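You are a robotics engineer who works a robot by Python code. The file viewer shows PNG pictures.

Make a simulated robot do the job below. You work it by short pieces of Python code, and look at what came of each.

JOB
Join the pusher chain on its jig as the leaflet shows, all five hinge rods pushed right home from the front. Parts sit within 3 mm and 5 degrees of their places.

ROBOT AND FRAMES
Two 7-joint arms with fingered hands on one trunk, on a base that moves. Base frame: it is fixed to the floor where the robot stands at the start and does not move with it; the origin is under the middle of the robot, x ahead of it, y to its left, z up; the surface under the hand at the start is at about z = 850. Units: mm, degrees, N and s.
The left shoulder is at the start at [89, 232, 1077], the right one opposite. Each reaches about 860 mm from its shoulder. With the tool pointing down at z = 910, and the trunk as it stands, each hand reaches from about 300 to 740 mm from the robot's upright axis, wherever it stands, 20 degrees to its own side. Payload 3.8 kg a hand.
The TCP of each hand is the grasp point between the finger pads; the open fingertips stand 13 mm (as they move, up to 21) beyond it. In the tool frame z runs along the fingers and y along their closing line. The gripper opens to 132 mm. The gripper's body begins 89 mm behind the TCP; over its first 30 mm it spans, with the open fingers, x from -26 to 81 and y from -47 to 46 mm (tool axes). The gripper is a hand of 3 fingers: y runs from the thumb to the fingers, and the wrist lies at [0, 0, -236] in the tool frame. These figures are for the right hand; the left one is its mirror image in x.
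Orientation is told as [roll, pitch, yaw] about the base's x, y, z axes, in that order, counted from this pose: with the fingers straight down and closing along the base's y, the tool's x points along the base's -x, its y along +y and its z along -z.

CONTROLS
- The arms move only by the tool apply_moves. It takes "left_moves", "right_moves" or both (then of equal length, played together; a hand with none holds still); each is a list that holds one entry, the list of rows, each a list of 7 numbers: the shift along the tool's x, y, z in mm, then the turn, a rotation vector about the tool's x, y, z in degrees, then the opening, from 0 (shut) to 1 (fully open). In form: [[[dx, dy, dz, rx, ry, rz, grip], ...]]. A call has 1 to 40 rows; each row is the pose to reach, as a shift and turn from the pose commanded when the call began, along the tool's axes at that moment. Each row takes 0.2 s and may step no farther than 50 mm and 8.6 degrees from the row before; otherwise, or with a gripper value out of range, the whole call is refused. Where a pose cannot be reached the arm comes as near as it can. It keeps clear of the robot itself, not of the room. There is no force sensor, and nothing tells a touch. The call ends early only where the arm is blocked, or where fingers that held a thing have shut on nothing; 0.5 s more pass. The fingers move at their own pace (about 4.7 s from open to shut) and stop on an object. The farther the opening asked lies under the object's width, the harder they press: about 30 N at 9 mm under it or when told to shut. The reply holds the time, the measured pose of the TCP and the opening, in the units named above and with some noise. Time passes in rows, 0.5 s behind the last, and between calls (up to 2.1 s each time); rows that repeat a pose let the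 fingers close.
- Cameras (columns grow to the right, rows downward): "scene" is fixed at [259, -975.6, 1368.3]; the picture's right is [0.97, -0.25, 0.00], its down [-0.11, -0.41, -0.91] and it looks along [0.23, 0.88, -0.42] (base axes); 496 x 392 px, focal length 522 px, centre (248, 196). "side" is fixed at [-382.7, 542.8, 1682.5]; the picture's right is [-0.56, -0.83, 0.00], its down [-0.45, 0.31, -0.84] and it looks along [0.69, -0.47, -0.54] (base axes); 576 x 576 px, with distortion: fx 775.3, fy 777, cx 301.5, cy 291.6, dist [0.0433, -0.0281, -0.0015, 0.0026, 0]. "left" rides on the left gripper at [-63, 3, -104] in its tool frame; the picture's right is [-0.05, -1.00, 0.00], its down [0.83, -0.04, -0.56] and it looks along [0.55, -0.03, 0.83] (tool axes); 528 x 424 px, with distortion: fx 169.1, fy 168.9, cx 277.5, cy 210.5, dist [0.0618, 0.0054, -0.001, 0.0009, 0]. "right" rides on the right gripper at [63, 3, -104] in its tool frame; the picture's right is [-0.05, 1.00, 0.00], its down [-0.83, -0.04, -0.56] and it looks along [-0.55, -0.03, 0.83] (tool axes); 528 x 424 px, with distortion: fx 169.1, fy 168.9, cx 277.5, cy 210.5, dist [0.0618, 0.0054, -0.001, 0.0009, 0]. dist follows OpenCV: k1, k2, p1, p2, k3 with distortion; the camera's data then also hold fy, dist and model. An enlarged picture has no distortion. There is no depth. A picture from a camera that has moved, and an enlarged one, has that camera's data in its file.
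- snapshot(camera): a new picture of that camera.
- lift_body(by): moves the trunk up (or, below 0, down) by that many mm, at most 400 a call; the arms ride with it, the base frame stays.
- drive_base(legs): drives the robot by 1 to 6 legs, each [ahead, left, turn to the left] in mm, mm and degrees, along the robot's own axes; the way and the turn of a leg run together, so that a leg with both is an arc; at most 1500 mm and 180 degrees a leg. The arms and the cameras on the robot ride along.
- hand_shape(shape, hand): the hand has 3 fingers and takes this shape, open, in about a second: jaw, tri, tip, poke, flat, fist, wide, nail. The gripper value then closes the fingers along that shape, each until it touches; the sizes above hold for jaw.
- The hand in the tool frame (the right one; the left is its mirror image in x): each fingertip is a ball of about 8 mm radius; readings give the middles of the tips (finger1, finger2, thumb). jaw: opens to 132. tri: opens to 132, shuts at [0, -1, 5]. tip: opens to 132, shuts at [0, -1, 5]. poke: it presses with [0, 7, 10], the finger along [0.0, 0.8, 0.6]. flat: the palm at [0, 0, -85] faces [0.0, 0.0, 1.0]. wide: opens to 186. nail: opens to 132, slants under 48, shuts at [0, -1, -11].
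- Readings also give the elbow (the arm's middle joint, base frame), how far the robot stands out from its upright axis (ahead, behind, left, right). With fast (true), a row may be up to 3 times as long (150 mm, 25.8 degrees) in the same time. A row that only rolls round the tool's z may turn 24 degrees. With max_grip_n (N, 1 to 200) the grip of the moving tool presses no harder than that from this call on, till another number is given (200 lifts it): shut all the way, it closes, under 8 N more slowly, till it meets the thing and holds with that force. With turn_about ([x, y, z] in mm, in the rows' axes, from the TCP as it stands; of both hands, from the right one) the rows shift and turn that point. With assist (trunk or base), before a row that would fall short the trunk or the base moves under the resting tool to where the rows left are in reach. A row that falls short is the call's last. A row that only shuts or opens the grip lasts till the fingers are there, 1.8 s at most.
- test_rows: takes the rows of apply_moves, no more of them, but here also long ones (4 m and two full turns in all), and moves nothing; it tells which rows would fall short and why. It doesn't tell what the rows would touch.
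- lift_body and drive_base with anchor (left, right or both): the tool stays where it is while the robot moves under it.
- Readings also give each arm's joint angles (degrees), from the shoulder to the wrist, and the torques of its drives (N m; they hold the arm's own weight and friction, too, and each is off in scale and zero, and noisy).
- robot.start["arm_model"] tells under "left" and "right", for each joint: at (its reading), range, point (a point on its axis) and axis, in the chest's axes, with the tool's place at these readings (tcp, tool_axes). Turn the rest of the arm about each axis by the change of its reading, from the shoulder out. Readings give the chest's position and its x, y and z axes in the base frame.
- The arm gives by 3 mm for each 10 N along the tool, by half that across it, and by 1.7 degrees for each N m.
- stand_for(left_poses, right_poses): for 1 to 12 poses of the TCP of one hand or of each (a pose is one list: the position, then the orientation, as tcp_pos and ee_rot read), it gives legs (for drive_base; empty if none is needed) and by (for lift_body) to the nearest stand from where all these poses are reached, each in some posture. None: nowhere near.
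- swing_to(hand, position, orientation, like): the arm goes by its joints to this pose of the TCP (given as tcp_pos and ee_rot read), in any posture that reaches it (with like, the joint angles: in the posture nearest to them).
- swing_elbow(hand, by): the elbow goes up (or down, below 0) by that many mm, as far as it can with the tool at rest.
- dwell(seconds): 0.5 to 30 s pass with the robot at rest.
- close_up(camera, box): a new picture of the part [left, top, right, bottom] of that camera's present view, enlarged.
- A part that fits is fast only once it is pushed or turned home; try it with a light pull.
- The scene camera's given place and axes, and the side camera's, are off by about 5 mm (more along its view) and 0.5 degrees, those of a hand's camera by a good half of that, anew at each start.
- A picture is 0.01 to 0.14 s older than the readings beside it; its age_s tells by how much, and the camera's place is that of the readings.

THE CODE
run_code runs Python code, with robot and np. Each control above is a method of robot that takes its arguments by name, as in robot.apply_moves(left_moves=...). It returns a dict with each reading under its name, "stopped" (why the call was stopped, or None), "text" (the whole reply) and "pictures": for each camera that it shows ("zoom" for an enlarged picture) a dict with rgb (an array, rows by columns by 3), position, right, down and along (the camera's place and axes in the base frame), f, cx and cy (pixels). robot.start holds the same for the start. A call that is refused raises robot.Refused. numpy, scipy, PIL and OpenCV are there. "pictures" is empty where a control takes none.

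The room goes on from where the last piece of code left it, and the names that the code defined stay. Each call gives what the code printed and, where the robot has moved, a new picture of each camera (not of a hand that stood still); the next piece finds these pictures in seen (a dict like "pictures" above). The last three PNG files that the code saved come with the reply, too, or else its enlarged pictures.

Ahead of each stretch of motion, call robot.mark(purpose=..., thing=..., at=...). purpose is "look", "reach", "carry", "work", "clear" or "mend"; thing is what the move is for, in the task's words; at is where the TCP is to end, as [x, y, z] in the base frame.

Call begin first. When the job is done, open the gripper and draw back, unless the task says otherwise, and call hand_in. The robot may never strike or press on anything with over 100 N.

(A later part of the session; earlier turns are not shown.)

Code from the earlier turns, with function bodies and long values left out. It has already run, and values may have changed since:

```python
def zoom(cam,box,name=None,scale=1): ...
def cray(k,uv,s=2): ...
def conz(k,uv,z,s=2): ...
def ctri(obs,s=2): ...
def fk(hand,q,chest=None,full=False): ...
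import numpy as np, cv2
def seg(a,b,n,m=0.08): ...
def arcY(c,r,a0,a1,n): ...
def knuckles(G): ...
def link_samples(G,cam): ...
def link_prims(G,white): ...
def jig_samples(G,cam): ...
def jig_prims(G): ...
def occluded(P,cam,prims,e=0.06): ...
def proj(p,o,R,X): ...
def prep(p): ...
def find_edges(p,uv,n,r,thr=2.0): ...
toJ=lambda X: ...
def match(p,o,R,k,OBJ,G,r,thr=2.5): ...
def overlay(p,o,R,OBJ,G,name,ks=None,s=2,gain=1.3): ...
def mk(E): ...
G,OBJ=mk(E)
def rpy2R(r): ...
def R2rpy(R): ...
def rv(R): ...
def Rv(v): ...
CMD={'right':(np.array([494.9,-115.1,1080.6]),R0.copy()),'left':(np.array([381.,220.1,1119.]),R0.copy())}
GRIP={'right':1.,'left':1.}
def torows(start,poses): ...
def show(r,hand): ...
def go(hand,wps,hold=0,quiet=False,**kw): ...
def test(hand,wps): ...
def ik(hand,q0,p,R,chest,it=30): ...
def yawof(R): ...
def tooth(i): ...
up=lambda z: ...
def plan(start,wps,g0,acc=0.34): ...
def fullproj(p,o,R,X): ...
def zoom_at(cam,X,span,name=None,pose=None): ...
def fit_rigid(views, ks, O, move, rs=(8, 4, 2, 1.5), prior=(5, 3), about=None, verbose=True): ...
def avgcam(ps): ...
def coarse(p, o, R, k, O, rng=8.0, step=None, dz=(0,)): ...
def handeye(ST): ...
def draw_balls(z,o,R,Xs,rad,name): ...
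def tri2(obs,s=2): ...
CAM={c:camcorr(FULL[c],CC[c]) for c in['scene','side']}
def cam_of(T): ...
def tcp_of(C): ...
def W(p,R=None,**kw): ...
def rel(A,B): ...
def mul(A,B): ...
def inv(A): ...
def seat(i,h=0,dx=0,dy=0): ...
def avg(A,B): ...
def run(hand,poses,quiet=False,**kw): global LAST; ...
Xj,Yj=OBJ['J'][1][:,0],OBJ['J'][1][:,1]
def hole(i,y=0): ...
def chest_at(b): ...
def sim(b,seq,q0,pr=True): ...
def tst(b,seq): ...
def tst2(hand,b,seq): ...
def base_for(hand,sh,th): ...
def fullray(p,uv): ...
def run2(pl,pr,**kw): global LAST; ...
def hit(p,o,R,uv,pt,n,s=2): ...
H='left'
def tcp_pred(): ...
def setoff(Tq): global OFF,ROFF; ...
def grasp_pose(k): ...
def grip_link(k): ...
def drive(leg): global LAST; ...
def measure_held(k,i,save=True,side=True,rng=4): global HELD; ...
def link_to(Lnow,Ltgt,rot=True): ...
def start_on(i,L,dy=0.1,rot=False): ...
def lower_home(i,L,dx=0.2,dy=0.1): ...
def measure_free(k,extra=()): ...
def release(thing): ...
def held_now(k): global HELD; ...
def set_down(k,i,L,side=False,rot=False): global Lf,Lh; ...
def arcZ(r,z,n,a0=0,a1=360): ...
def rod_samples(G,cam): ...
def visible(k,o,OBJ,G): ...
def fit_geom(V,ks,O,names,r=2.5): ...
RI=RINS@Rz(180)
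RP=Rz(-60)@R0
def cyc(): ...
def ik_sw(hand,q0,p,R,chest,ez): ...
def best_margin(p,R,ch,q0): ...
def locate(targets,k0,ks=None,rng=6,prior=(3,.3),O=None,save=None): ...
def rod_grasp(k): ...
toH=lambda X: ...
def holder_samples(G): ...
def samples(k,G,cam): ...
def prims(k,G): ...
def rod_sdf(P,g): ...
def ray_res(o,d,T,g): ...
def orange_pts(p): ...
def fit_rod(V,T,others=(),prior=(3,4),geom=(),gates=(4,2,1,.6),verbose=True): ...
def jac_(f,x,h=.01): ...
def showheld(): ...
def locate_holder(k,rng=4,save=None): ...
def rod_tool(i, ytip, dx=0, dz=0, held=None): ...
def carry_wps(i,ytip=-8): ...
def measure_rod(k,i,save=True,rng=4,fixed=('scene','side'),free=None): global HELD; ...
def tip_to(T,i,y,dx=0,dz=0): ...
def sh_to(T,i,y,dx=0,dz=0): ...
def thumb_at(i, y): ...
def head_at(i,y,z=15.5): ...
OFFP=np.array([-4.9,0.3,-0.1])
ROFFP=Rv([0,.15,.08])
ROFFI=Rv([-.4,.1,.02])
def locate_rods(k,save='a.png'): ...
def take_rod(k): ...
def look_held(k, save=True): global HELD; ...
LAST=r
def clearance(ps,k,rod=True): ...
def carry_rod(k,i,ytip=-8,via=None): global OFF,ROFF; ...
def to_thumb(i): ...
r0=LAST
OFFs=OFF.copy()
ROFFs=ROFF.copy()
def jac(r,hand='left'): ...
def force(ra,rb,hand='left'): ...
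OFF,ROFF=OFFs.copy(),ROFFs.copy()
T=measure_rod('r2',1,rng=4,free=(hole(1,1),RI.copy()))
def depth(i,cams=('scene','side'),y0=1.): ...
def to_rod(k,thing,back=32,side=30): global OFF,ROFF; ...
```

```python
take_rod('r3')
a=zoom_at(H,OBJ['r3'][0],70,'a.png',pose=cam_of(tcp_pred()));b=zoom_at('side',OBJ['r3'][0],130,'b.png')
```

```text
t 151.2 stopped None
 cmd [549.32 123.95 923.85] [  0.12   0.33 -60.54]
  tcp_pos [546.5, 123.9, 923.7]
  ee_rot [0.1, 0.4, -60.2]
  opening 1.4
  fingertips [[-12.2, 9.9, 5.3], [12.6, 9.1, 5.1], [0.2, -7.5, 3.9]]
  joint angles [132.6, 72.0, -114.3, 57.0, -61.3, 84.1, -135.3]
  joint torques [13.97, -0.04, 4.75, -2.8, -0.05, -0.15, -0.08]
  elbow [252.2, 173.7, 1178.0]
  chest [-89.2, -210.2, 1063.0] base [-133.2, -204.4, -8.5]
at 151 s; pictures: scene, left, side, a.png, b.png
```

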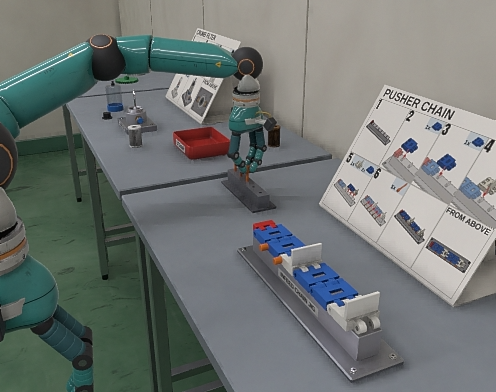

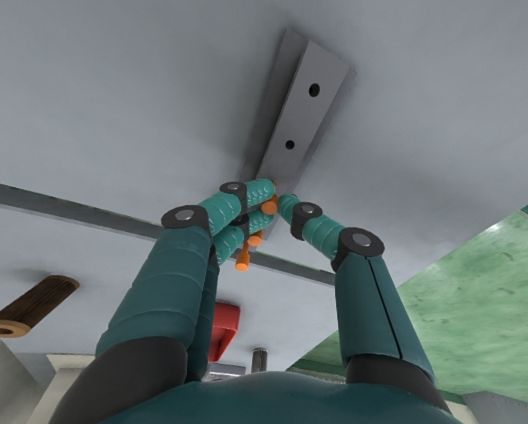

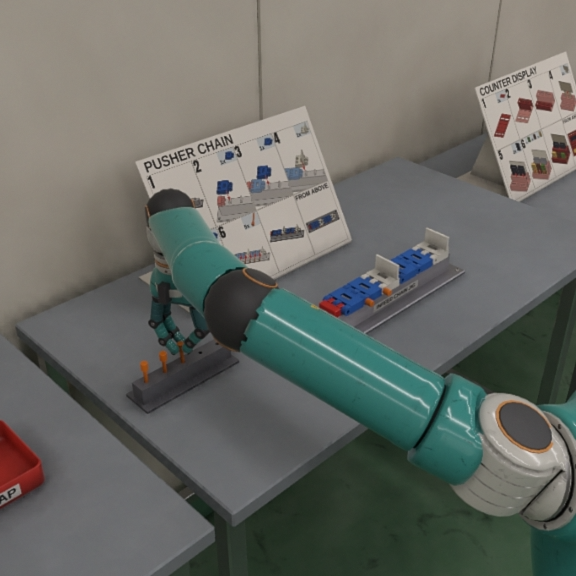

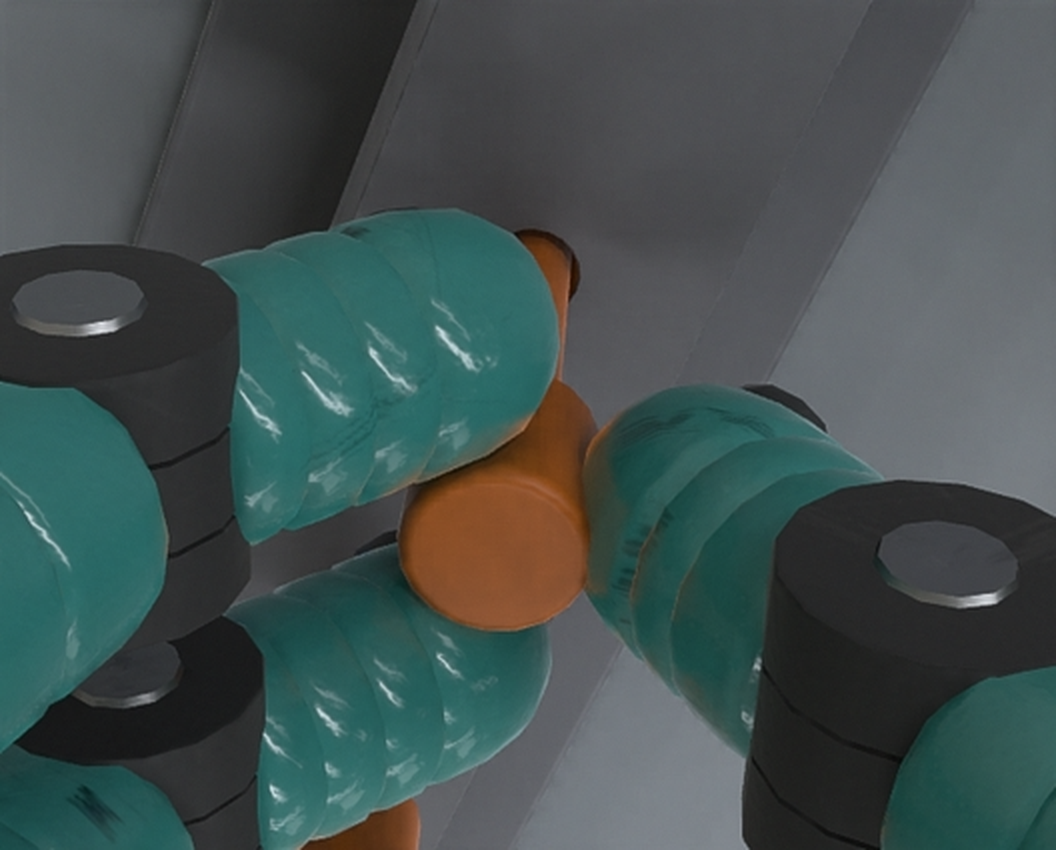

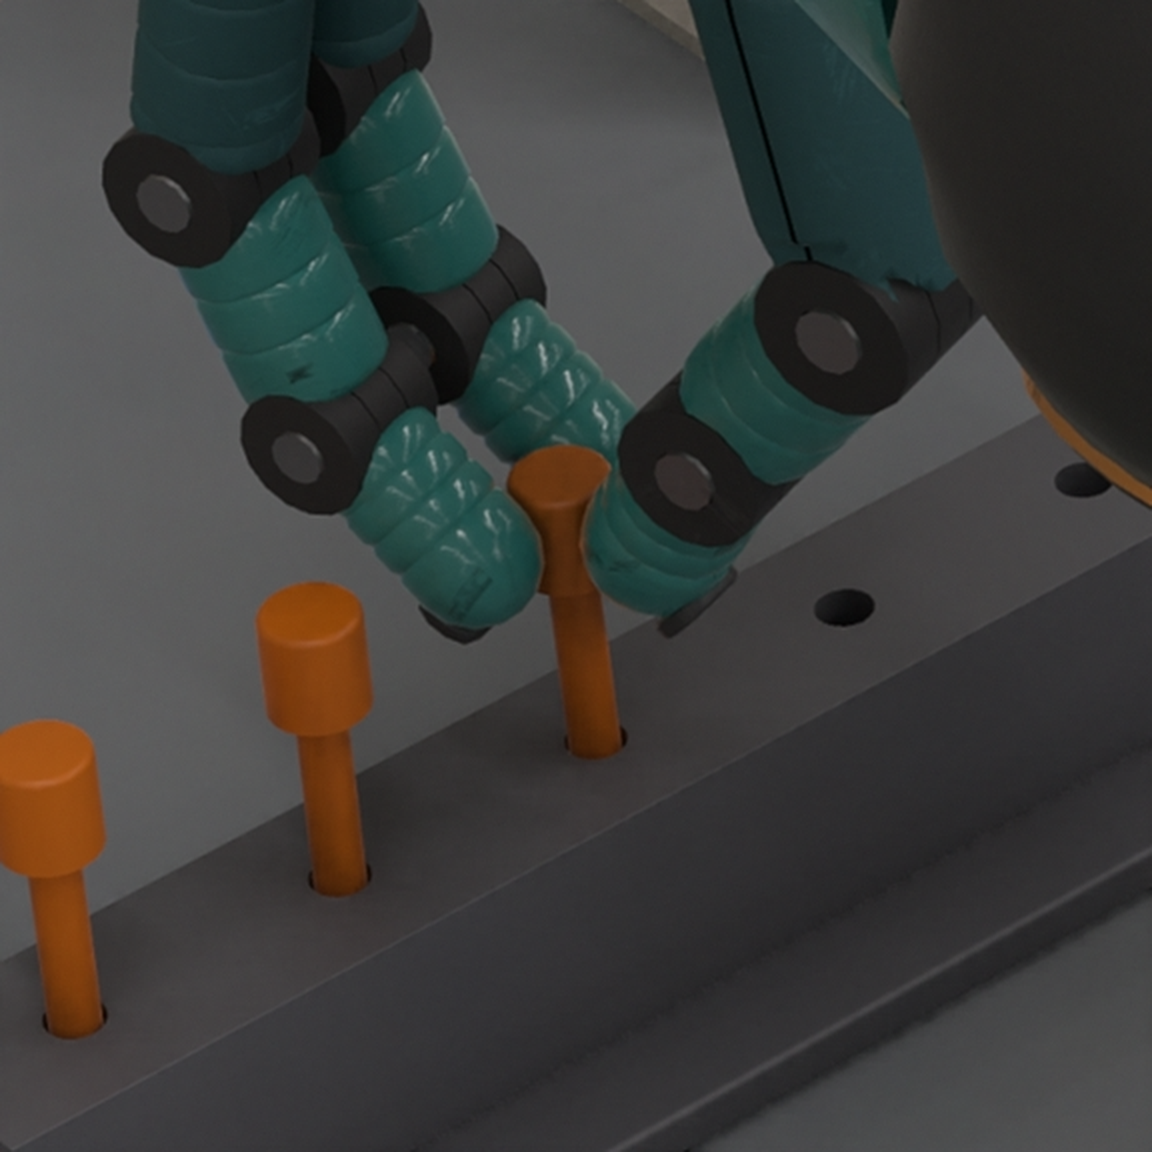

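```python
robot.mark(purpose='carry',thing='third hinge rod',at=hole(2,-77).tolist())
r=go(H,[dict(p=CMD[H][0]+up(44),v=8)])
Tf=look_held('r3')
```

```text
t 153.1 stopped None
 cmd [549.32 123.95 967.85] [  0.12   0.33 -60.54]
  tcp_pos [546.0, 125.4, 966.9]
  ee_rot [0.1, 0.4, -60.2]
  opening 0.1
  fingertips [[-12.2, 9.9, 5.3], [12.6, 9.1, 5.1], [0.5, -8.0, 5.4]]
  joint angles [136.0, 71.5, -113.0, 53.8, -61.9, 89.7, -136.4]
  joint torques [14.55, -0.12, 4.85, -2.8, -0.08, -0.02, -0.08]
  elbow [247.2, 168.4, 1192.3]
  chest [-89.2, -210.2, 1063.0] base [-133.2, -204.4, -8.5]
 rodfit n [134, 107] med 0.054 dx [0.86 0.52 2.51 1.2  0.43] sd [0.03 0.03 0.06 0.05 0.05]
rod [548.69 128.2  952.83] tip [547.5  127.98 898.24]
 rodfit n [92] med 0.092 dx [-0.    1.66 -0.15  0.15 -0.21] sd [0.03 0.03 0.07 0.06 0.06]
 held [-0.    5.97 14.09] tilt [ 0.21 -1.35] tip [ 0.2   4.68 68.67]
at 153 s; pictures: scene, left, side, a.png, b.png, c.png
```

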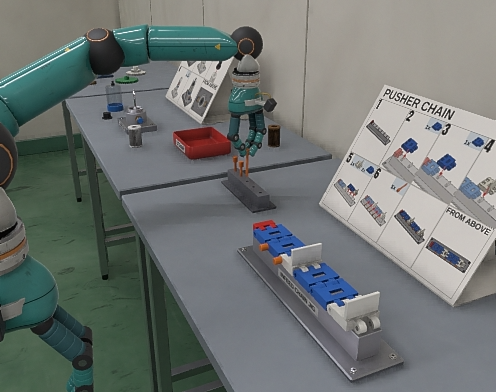

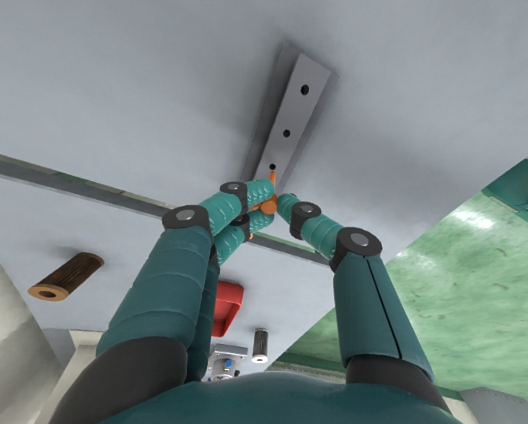

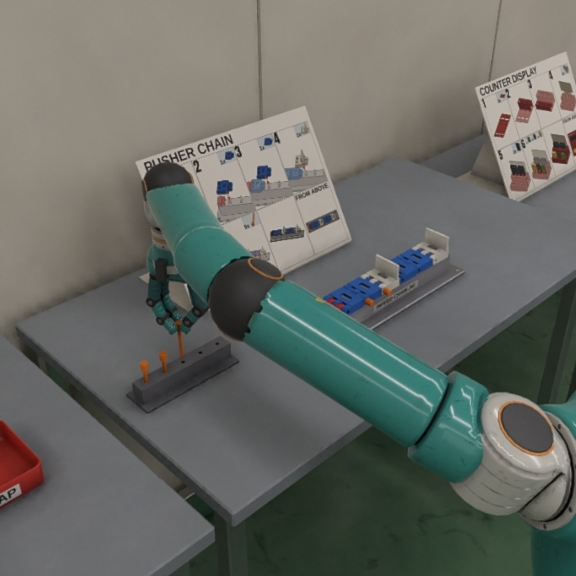

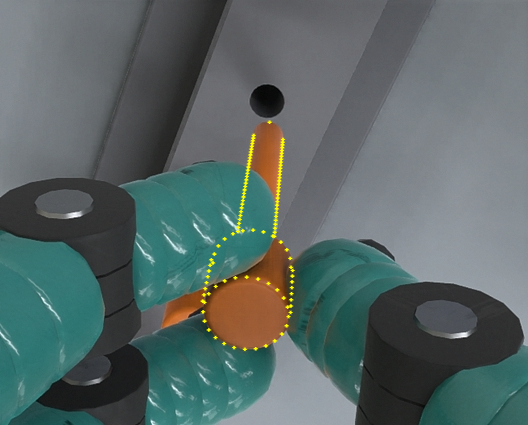

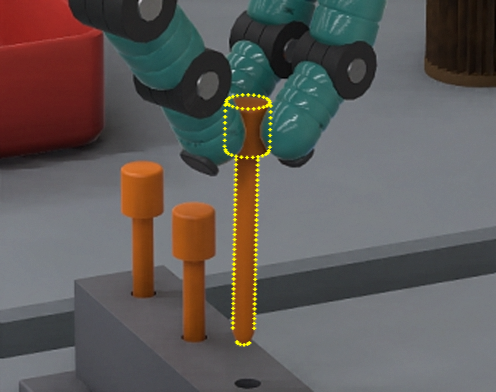

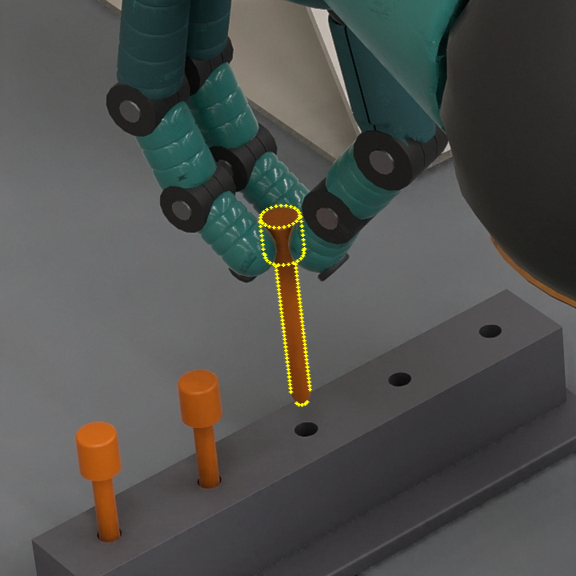

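```python
OFFI=np.array([-4.0,0.,1.4])
def try_carry(k,i,ytip=-8,via=None,back=22,high=60):
    global OFF,ROFF
    s=(OFF,ROFF);OFF,ROFF=OFFI.copy(),ROFFI;p,R=rod_tool(i,ytip)
    wp=[W(p-Yj*back+up(high)-Xj*(25+(via or 0)),R,b=50),W(p,R,v=16 if not via else 22)]
    ps=plan(CMD[H],wp,GRIP[H]);c=clearance(ps,k);t=robot.test_rows(left_moves=[torows(CMD[H],ps)])['text'];OFF,ROFF=s
    print(via,back,high,len(ps),c,t[:200]);return ps
for via in (None,30,60): try_carry('r3',2,via=via)
```

```text
None 22 60 21 [11, 11, 12, 14, 27, 55, 52, 24, 10, 10, 16, 23, 29, 34, 25, 20, 16, 12, 6, 4] every row is in reach
left fingertips at the last pose, as now bent (base frame): [[443.0, -322.0, 919.0], [443.0, -323.0, 895.0], [447.0, -339.0, 907.0]]
30 22 60 21 [11, 11, 12, 14, 21, 44, 60, 44, 22, 14, 14, 21, 27, 34, 41, 32, 19, 11, 6, 4] every row is in reach
left fingertips at the last pose, as now bent (base frame): [[443.0, -322.0, 919.0], [443.0, -323.0, 895.0], [447.0, -339.0, 907.0]]
60 22 60 22 [11, 11, 12, 14, 19, 37, 60, 59, 38, 22, 19, 21, 27, 34, 41, 40, 29, 19, 9, 6, 4] every row is in reach
left fingertips at the last pose, as now bent (base frame): [[443.0, -322.0, 919.0], [443.0, -323.0, 895.0], [447.0, -339.0, 907.0]]
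at 153 s; pictures: scene, side
```

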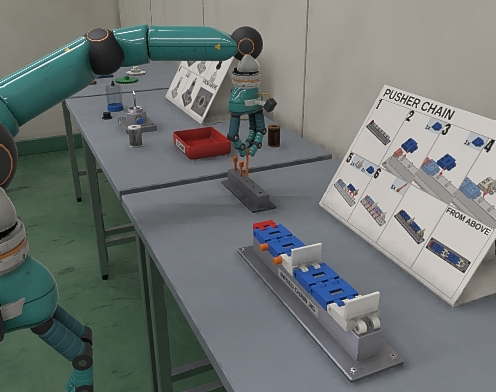

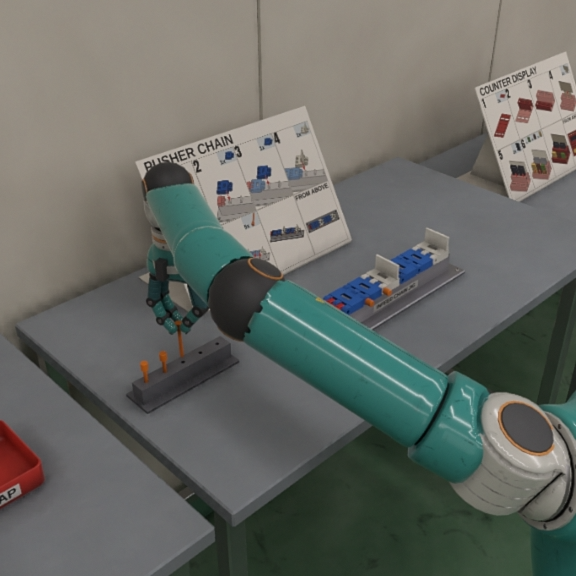

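```python
ps=try_carry('r3',2,via=40,back=26,high=62)
OFF,ROFF=OFFI.copy(),ROFFI
r=run(H,ps)
T=measure_rod('r3',2)
```

```text
40 26 62 21 [11, 11, 12, 15, 23, 45, 61, 45, 24, 17, 17, 24, 30, 37, 45, 35, 21, 11, 6, 4] every row is in reach
left fingertips at the last pose, as now bent (base frame): [[443.0, -322.0, 919.0], [443.0, -323.0, 895.0], [447.0, -339.0, 907.0]]
t 157.6 stopped None
 cmd [ 441.02 -333.03  907.14] [ 136.55  -89.46 -125.29]
  tcp_pos [438.7, -333.6, 907.0]
  ee_rot [144.9, -89.4, -133.3]
  opening 0.1
  fingertips [[-12.2, 9.9, 5.3], [12.6, 9.1, 5.1], [0.5, -8.0, 5.4]]
  joint angles [139.6, 1.6, -126.5, 89.7, -131.1, 105.8, 56.9]
  joint torques [14.43, 4.99, 2.41, -2.07, -0.42, 0.67, -0.13]
  elbow [228.2, -195.1, 1137.9]
  chest [-89.2, -210.3, 1063.0] base [-133.3, -204.4, -8.5]
 fit cam ['B1', 'B2', 'W2', 'B3', 'B4', 'W1'] n 674 med 0.31 dx [ 0.13  0.07 -0.03 -0.   -0.02 -0.07] sd [0.04 0.02 0.01 0.01 0.02 0.02]
 OFF [-4.2   0.06  0.16] [-0.12 -0.16  0.13] model-reading [-1.88  0.63  0.3 ]
 rodfit n [103, 134, 99] med 0.086 dx [ 0.09 -0.14 -0.36 -0.69  0.37] sd [0.03 0.02 0.04 0.04 0.05]
 held [ 0.08  5.84 13.73] tilt [ 0.59 -0.65] tip [ 0.64  5.22 68.32]
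TIP [-0.75 -8.56 -1.29] SHOULDER [  0.01 -63.15  -1.23] tilt x,z deg [-0.81 -0.06]
at 158 s; pictures: scene, left, side, a.png, b.png, c.png
```

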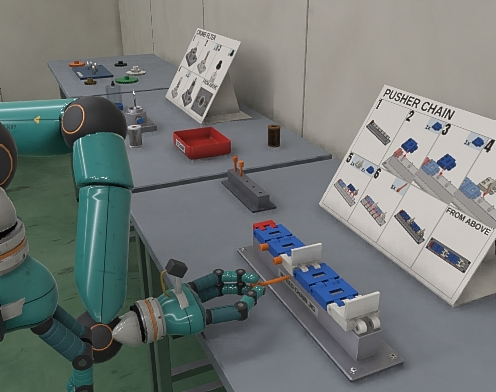

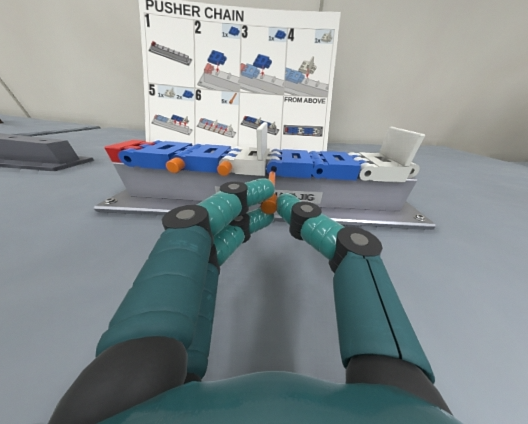

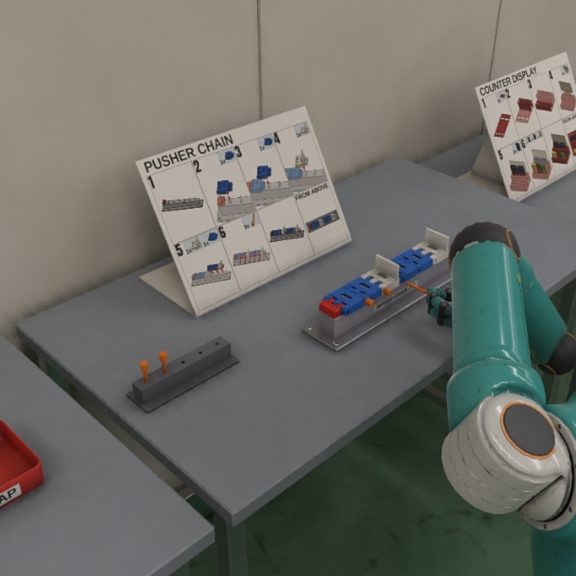

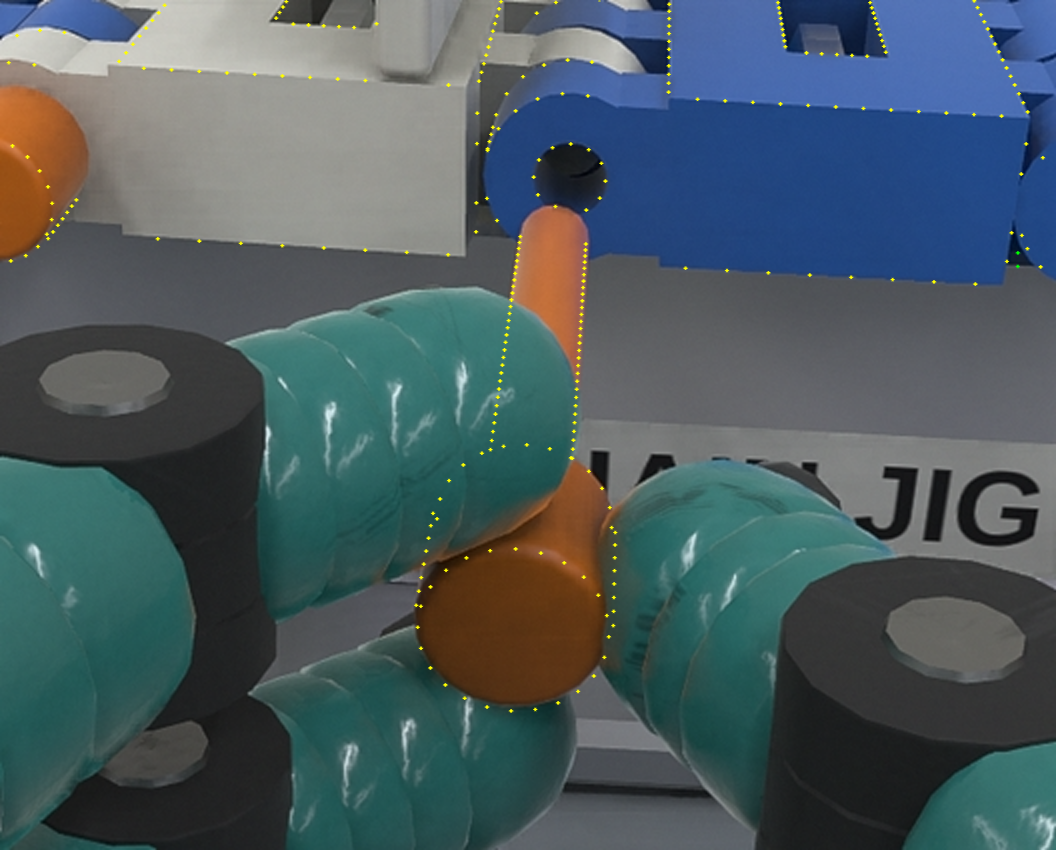

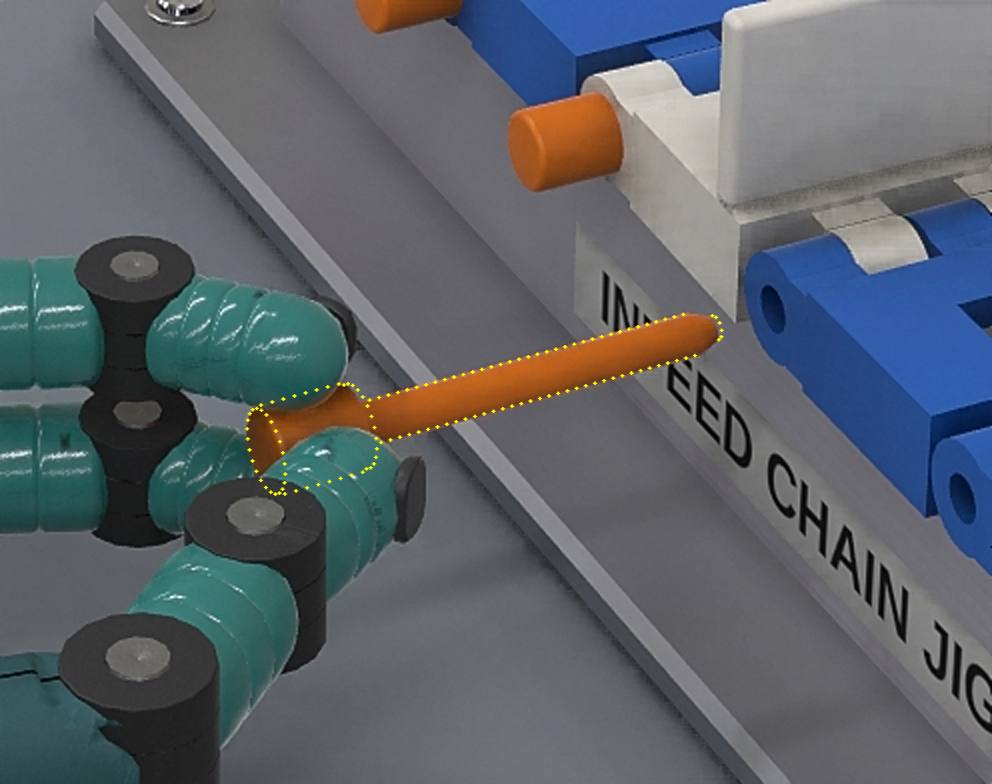

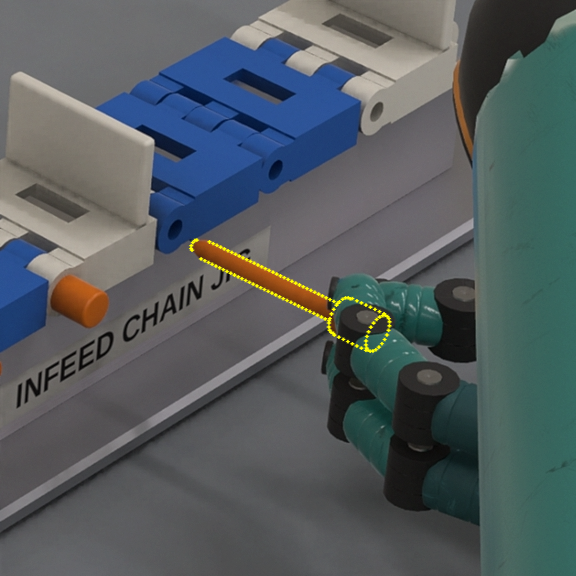

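```python
robot.mark(purpose='work',thing='third hinge rod',at=hole(2,-16).tolist())
rfree=LAST
r=go(H,[dict(p=tip_to(T,2,-3,0,.1),v=3),dict(p=tip_to(T,2,6,0,.1),v=2.5)])
T=measure_rod('r3',2,rng=3);print(force(rfree,LAST)[0])
```

```text
t 159.1 stopped None
 cmd [ 455.49 -331.26  908.53] [ 136.55  -89.46 -125.29]
  tcp_pos [454.3, -332.2, 909.0]
  ee_rot [142.4, -89.4, -130.9]
  opening 0.1
  fingertips [[-12.2, 9.9, 5.3], [12.6, 9.1, 5.1], [0.5, -8.0, 5.4]]
  joint angles [139.4, 2.5, -127.3, 88.1, -132.1, 103.7, 55.8]
  joint torques [14.19, 4.99, 2.7, -2.7, -0.48, 0.69, -0.09]
  elbow [235.3, -190.7, 1139.6]
  chest [-89.2, -210.2, 1063.0] base [-133.3, -204.4, -8.5]
 fit cam ['B1', 'B2', 'W2', 'B3', 'B4', 'W1'] n 656 med 0.30 dx [ 0.12  0.05 -0.02 -0.   -0.01 -0.07] sd [0.03 0.02 0.01 0.01 0.02 0.02]
 OFF [-3.28 -0.57  0.65] [-0.12 -0.12  0.1 ] model-reading [-2.1   0.37  0.18]
 rodfit n [76, 115, 83] med 0.099 dx [ 0.03  0.21  0.45 -0.18  0.37] sd [0.03 0.03 0.07 0.06 0.06]
 held [ 0.12  6.05 14.18] tilt [ 0.96 -0.48] tip [ 1.03  5.59 68.77]
TIP [0.43 7.23 0.16] SHOULDER [  1.33 -47.36   0.61] tilt x,z deg [-0.95 -0.47]
[ 1.17  1.15 -0.46]
at 159 s; pictures: scene, left, side, a.png, b.png, c.png
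```

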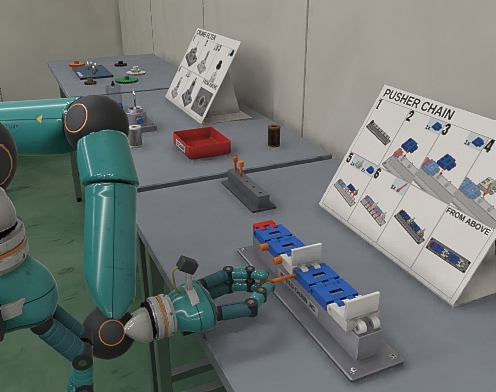

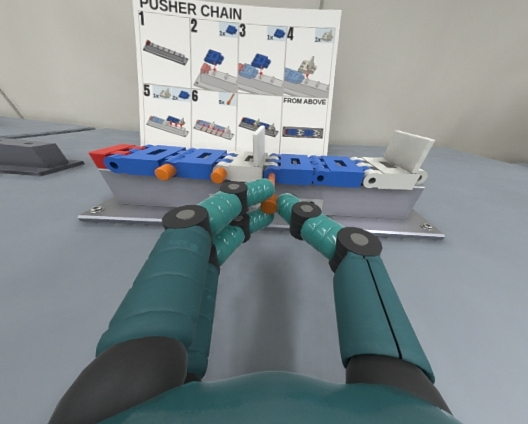

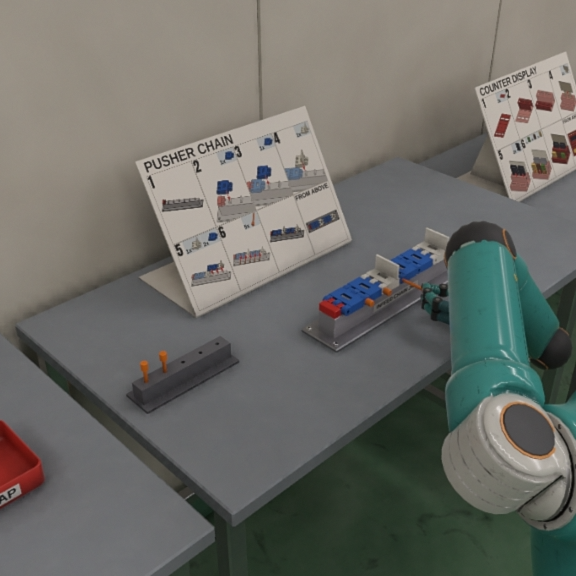

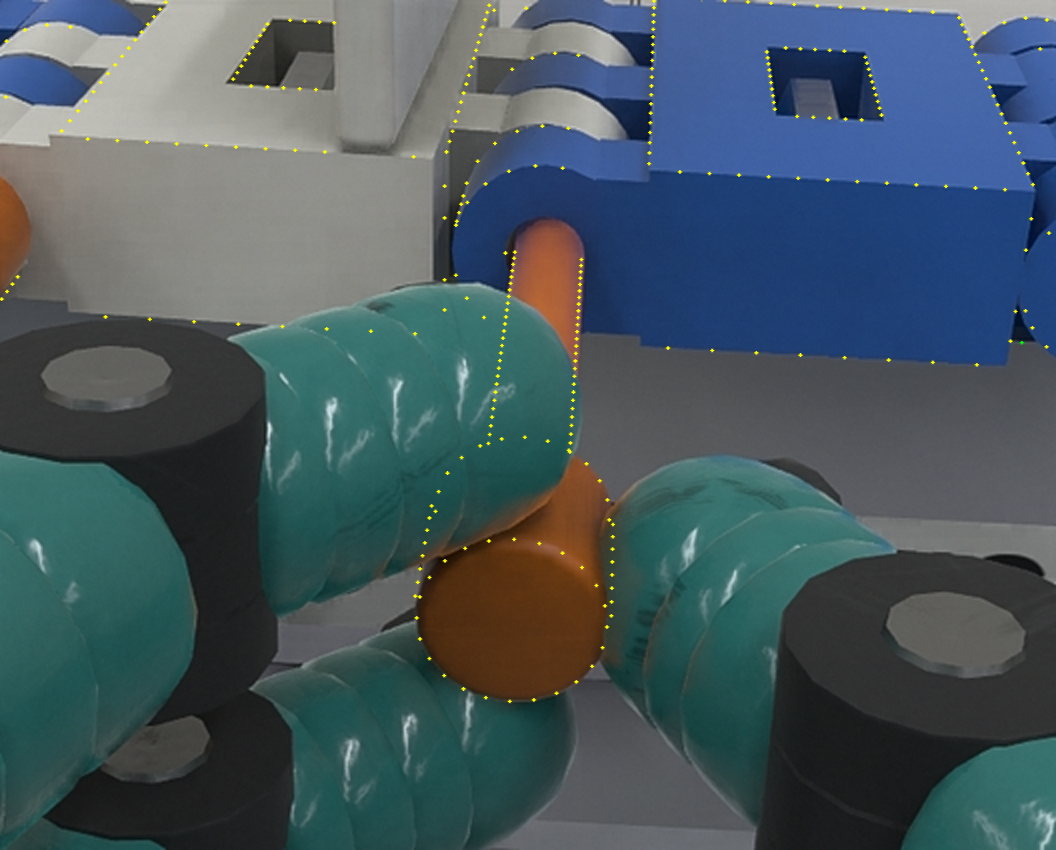

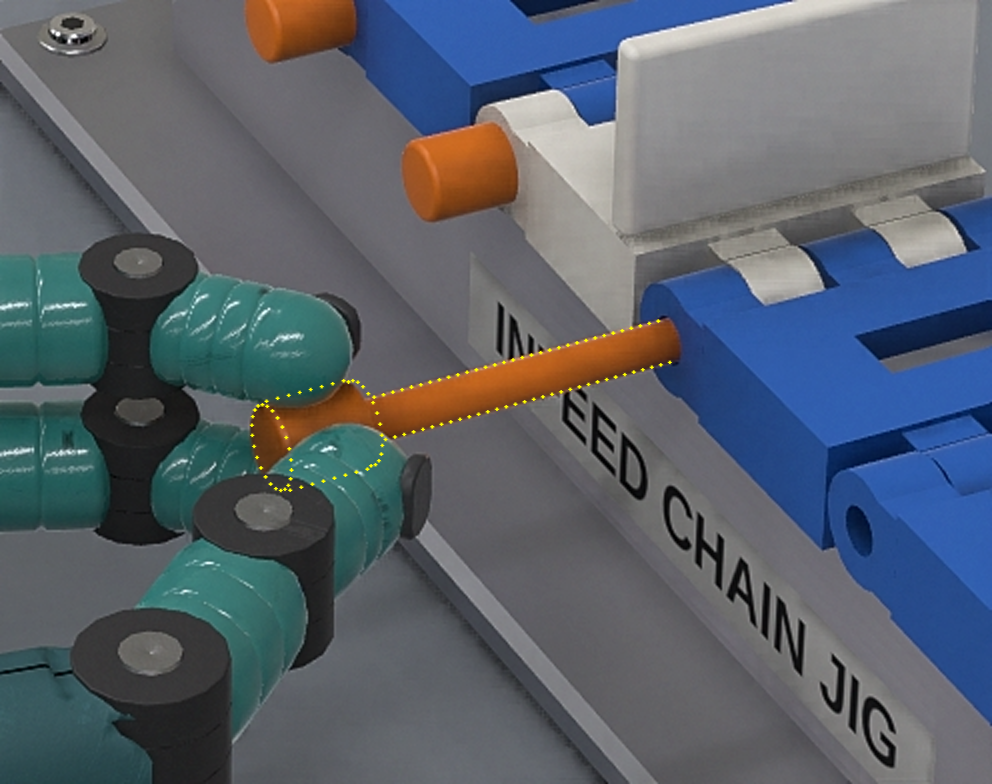

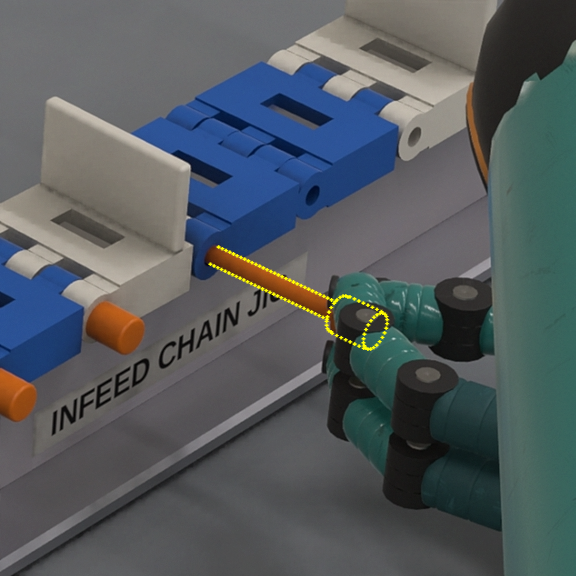

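```python
r=go(H,[dict(p=sh_to(T,2,-40,.3,-.1),v=3,b=2),dict(p=sh_to(T,2,-20,0,-.3),v=4.5)])
T=measure_rod('r3',2,rng=3);print(force(rfree,LAST)[0])
```

```text
t 161.1 stopped None
 cmd [ 482.2  -325.23  907.62] [ 136.55  -89.46 -125.29]
  tcp_pos [480.5, -324.7, 907.4]
  ee_rot [144.1, -89.3, -132.7]
  opening 0.1
  fingertips [[-12.2, 9.9, 5.3], [12.6, 9.1, 5.1], [0.5, -8.0, 5.4]]
  joint angles [138.4, 4.2, -129.2, 85.8, -134.0, 100.2, 54.7]
  joint torques [14.76, 4.61, 2.69, -2.69, -0.46, 0.72, -0.08]
  elbow [240.2, -180.3, 1136.8]
  chest [-89.2, -210.3, 1063.0] base [-133.3, -204.4, -8.5]
 fit cam ['B1', 'B2', 'W2', 'B3', 'B4', 'W1'] n 663 med 0.35 dx [ 0.08  0.07 -0.   -0.01 -0.   -0.1 ] sd [0.03 0.02 0.01 0.01 0.02 0.02]
 OFF [-3.49  0.09  0.59] [-0.07 -0.11  0.29] model-reading [-1.79 -0.44  0.81]
 rodfit n [68, 58, 31] med 0.090 dx [-0.12 -0.21 -0.03  0.84 -0.38] sd [0.03 0.03 0.05 0.14 0.13]
 held [-0.    5.84 14.15] tilt [ 0.57 -1.32] tip [ 0.54  4.59 68.73]
TIP [-0.81 34.47 -0.32] SHOULDER [ -0.52 -20.13  -0.23] tilt x,z deg [-0.31 -0.09]
[1.29 0.33 0.33]
at 161 s; pictures: scene, left, side, a.png, b.png, c.png
```

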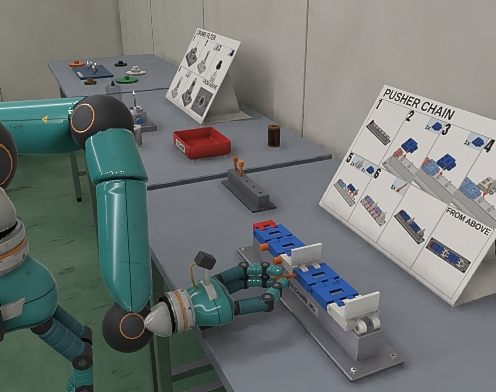

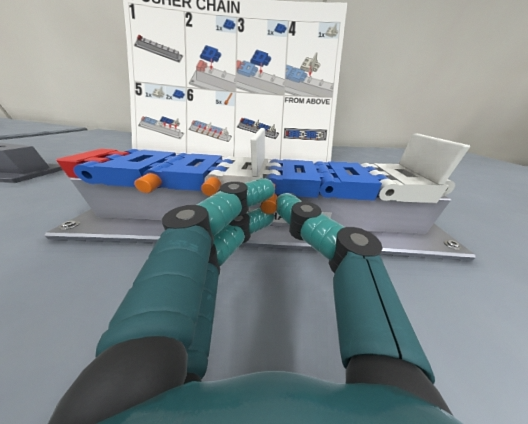

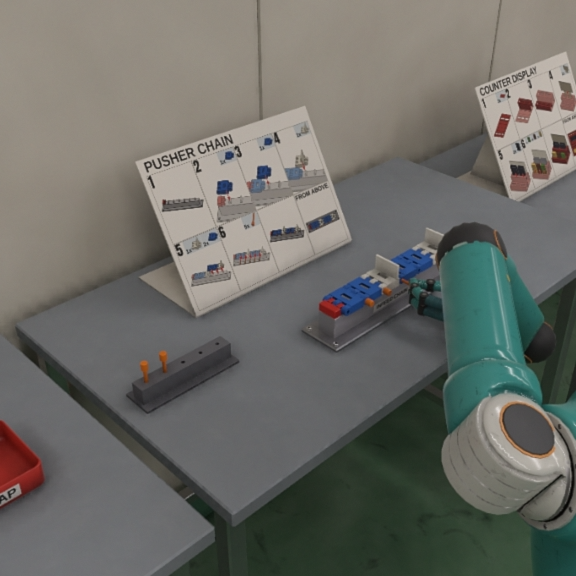

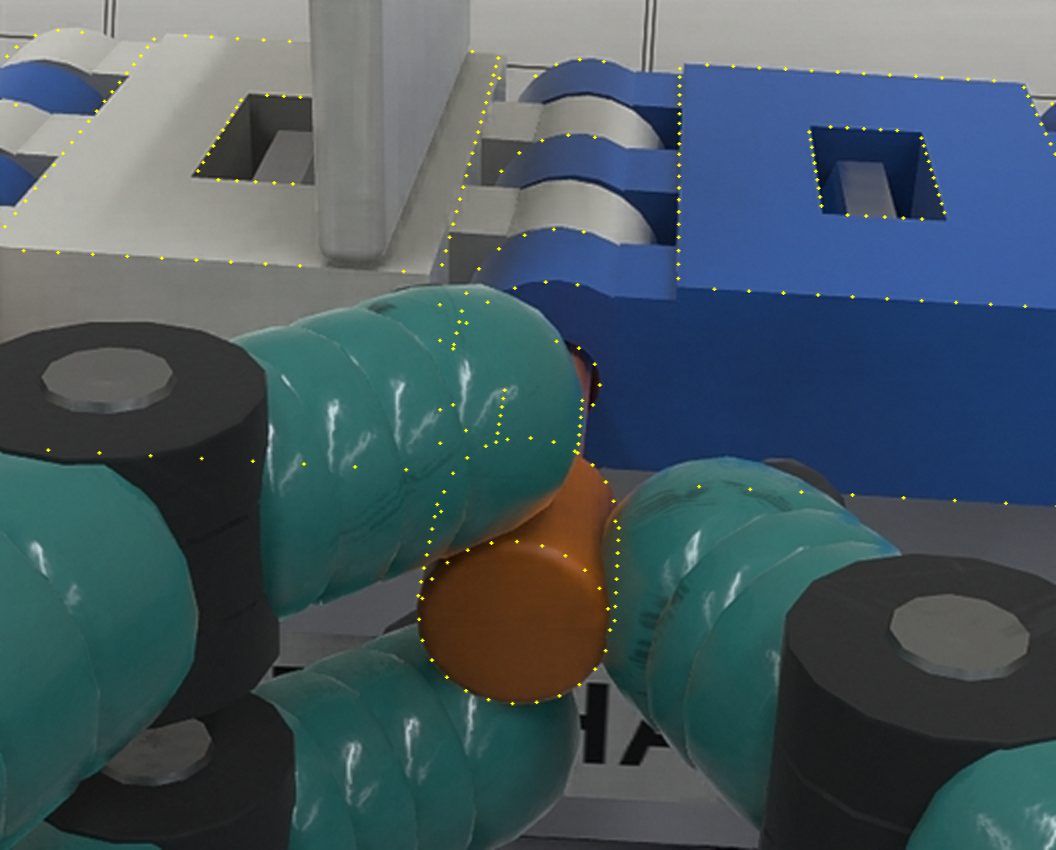

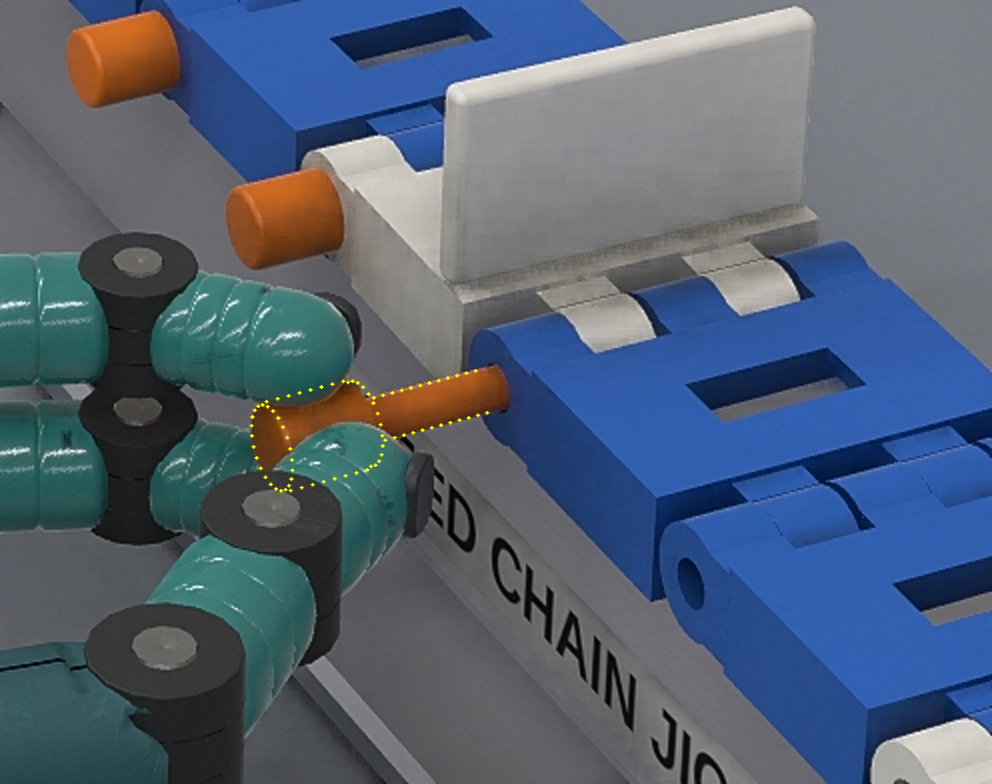

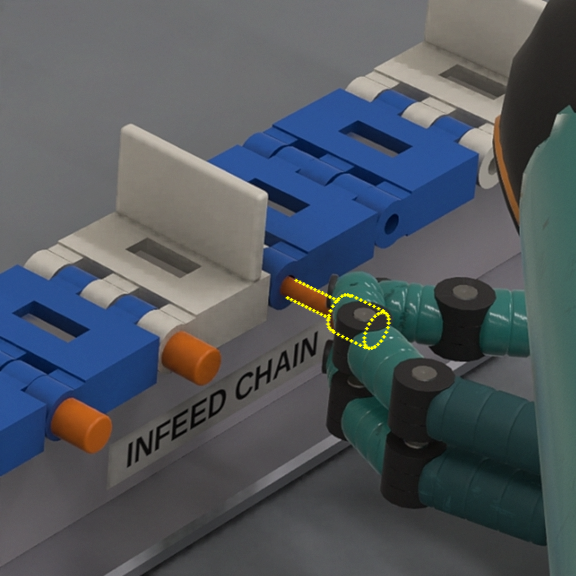

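```python
r=go(H,[dict(p=sh_to(T,2,-4,-.2,-.3),v=4.5)])
F=force(rfree,LAST)[0];print(F)
if np.linalg.norm(F)<4:
    p0,Rc=CMD[H];g=16/132
    ps=[(p0,Rc,g)]+plan((p0,Rc),[dict(p=p0-Yj*21,v=12,b=4),dict(p=thumb_at(2,-24),v=12)],g)
    r=run(H,ps)
    T=measure_rod('r3',2,rng=3,free=(hole(2,-4.5),RI.copy()))
```

```text
t 162.2 stopped None
 cmd [ 498.15 -322.76  907.55] [ 136.55  -89.46 -125.29]
  tcp_pos [496.5, -322.6, 908.5]
  ee_rot [144.1, -89.3, -132.6]
  opening 0.1
  fingertips [[-12.2, 9.9, 5.3], [12.6, 9.1, 5.1], [0.5, -8.0, 5.4]]
  joint angles [137.9, 5.0, -130.1, 83.7, -135.0, 98.0, 53.6]
  joint torques [15.31, 4.6, 2.44, -3.23, -0.5, 0.82, -0.11]
  elbow [245.2, -177.5, 1134.7]
  chest [-89.2, -210.2, 1063.0] base [-133.3, -204.4, -8.5]
[1.82 1.04 1.02]
t 164.4 stopped None
 cmd [ 473.8  -302.73  907.97] [ 136.55  -89.46 -125.29]
  tcp_pos [472.9, -302.0, 908.1]
  ee_rot [147.7, -89.5, -136.4]
  opening 15.9
  fingertips [[-12.3, 15.8, 4.9], [12.6, 16.2, 5.5], [-0.2, -17.2, 3.9]]
  joint angles [139.4, 6.9, -129.6, 92.3, -134.5, 102.4, 57.9]
  joint torques [14.64, 4.73, 2.84, -3.03, -0.36, 0.93, -0.15]
  elbow [247.5, -170.0, 1148.3]
  chest [-89.2, -210.2, 1063.0] base [-133.3, -204.4, -8.5]
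 fit cam ['B1', 'B2', 'W2', 'B3', 'B4', 'W1'] n 699 med 0.36 dx [ 0.12  0.11 -0.02 -0.03 -0.02 -0.16] sd [0.03 0.02 0.01 0.01 0.02 0.03]
 OFF [-3.32 -0.3   1.29] [-0.06 -0.13  0.39] model-reading [-2.42 -1.03  1.17]
 rodfit n [53, 62, 34] med 0.090 dx [ 0.42  0.14 -0.36  1.17  1.57] sd [0.04 0.03 0.05 0.29 0.34]
TIP [ 0.98 49.71 -1.91] SHOULDER [-0.14 -4.86 -0.42] tilt x,z deg [ 1.17 -1.57]
at 164 s; pictures: scene, left, side, a.png, b.png, c.png
```

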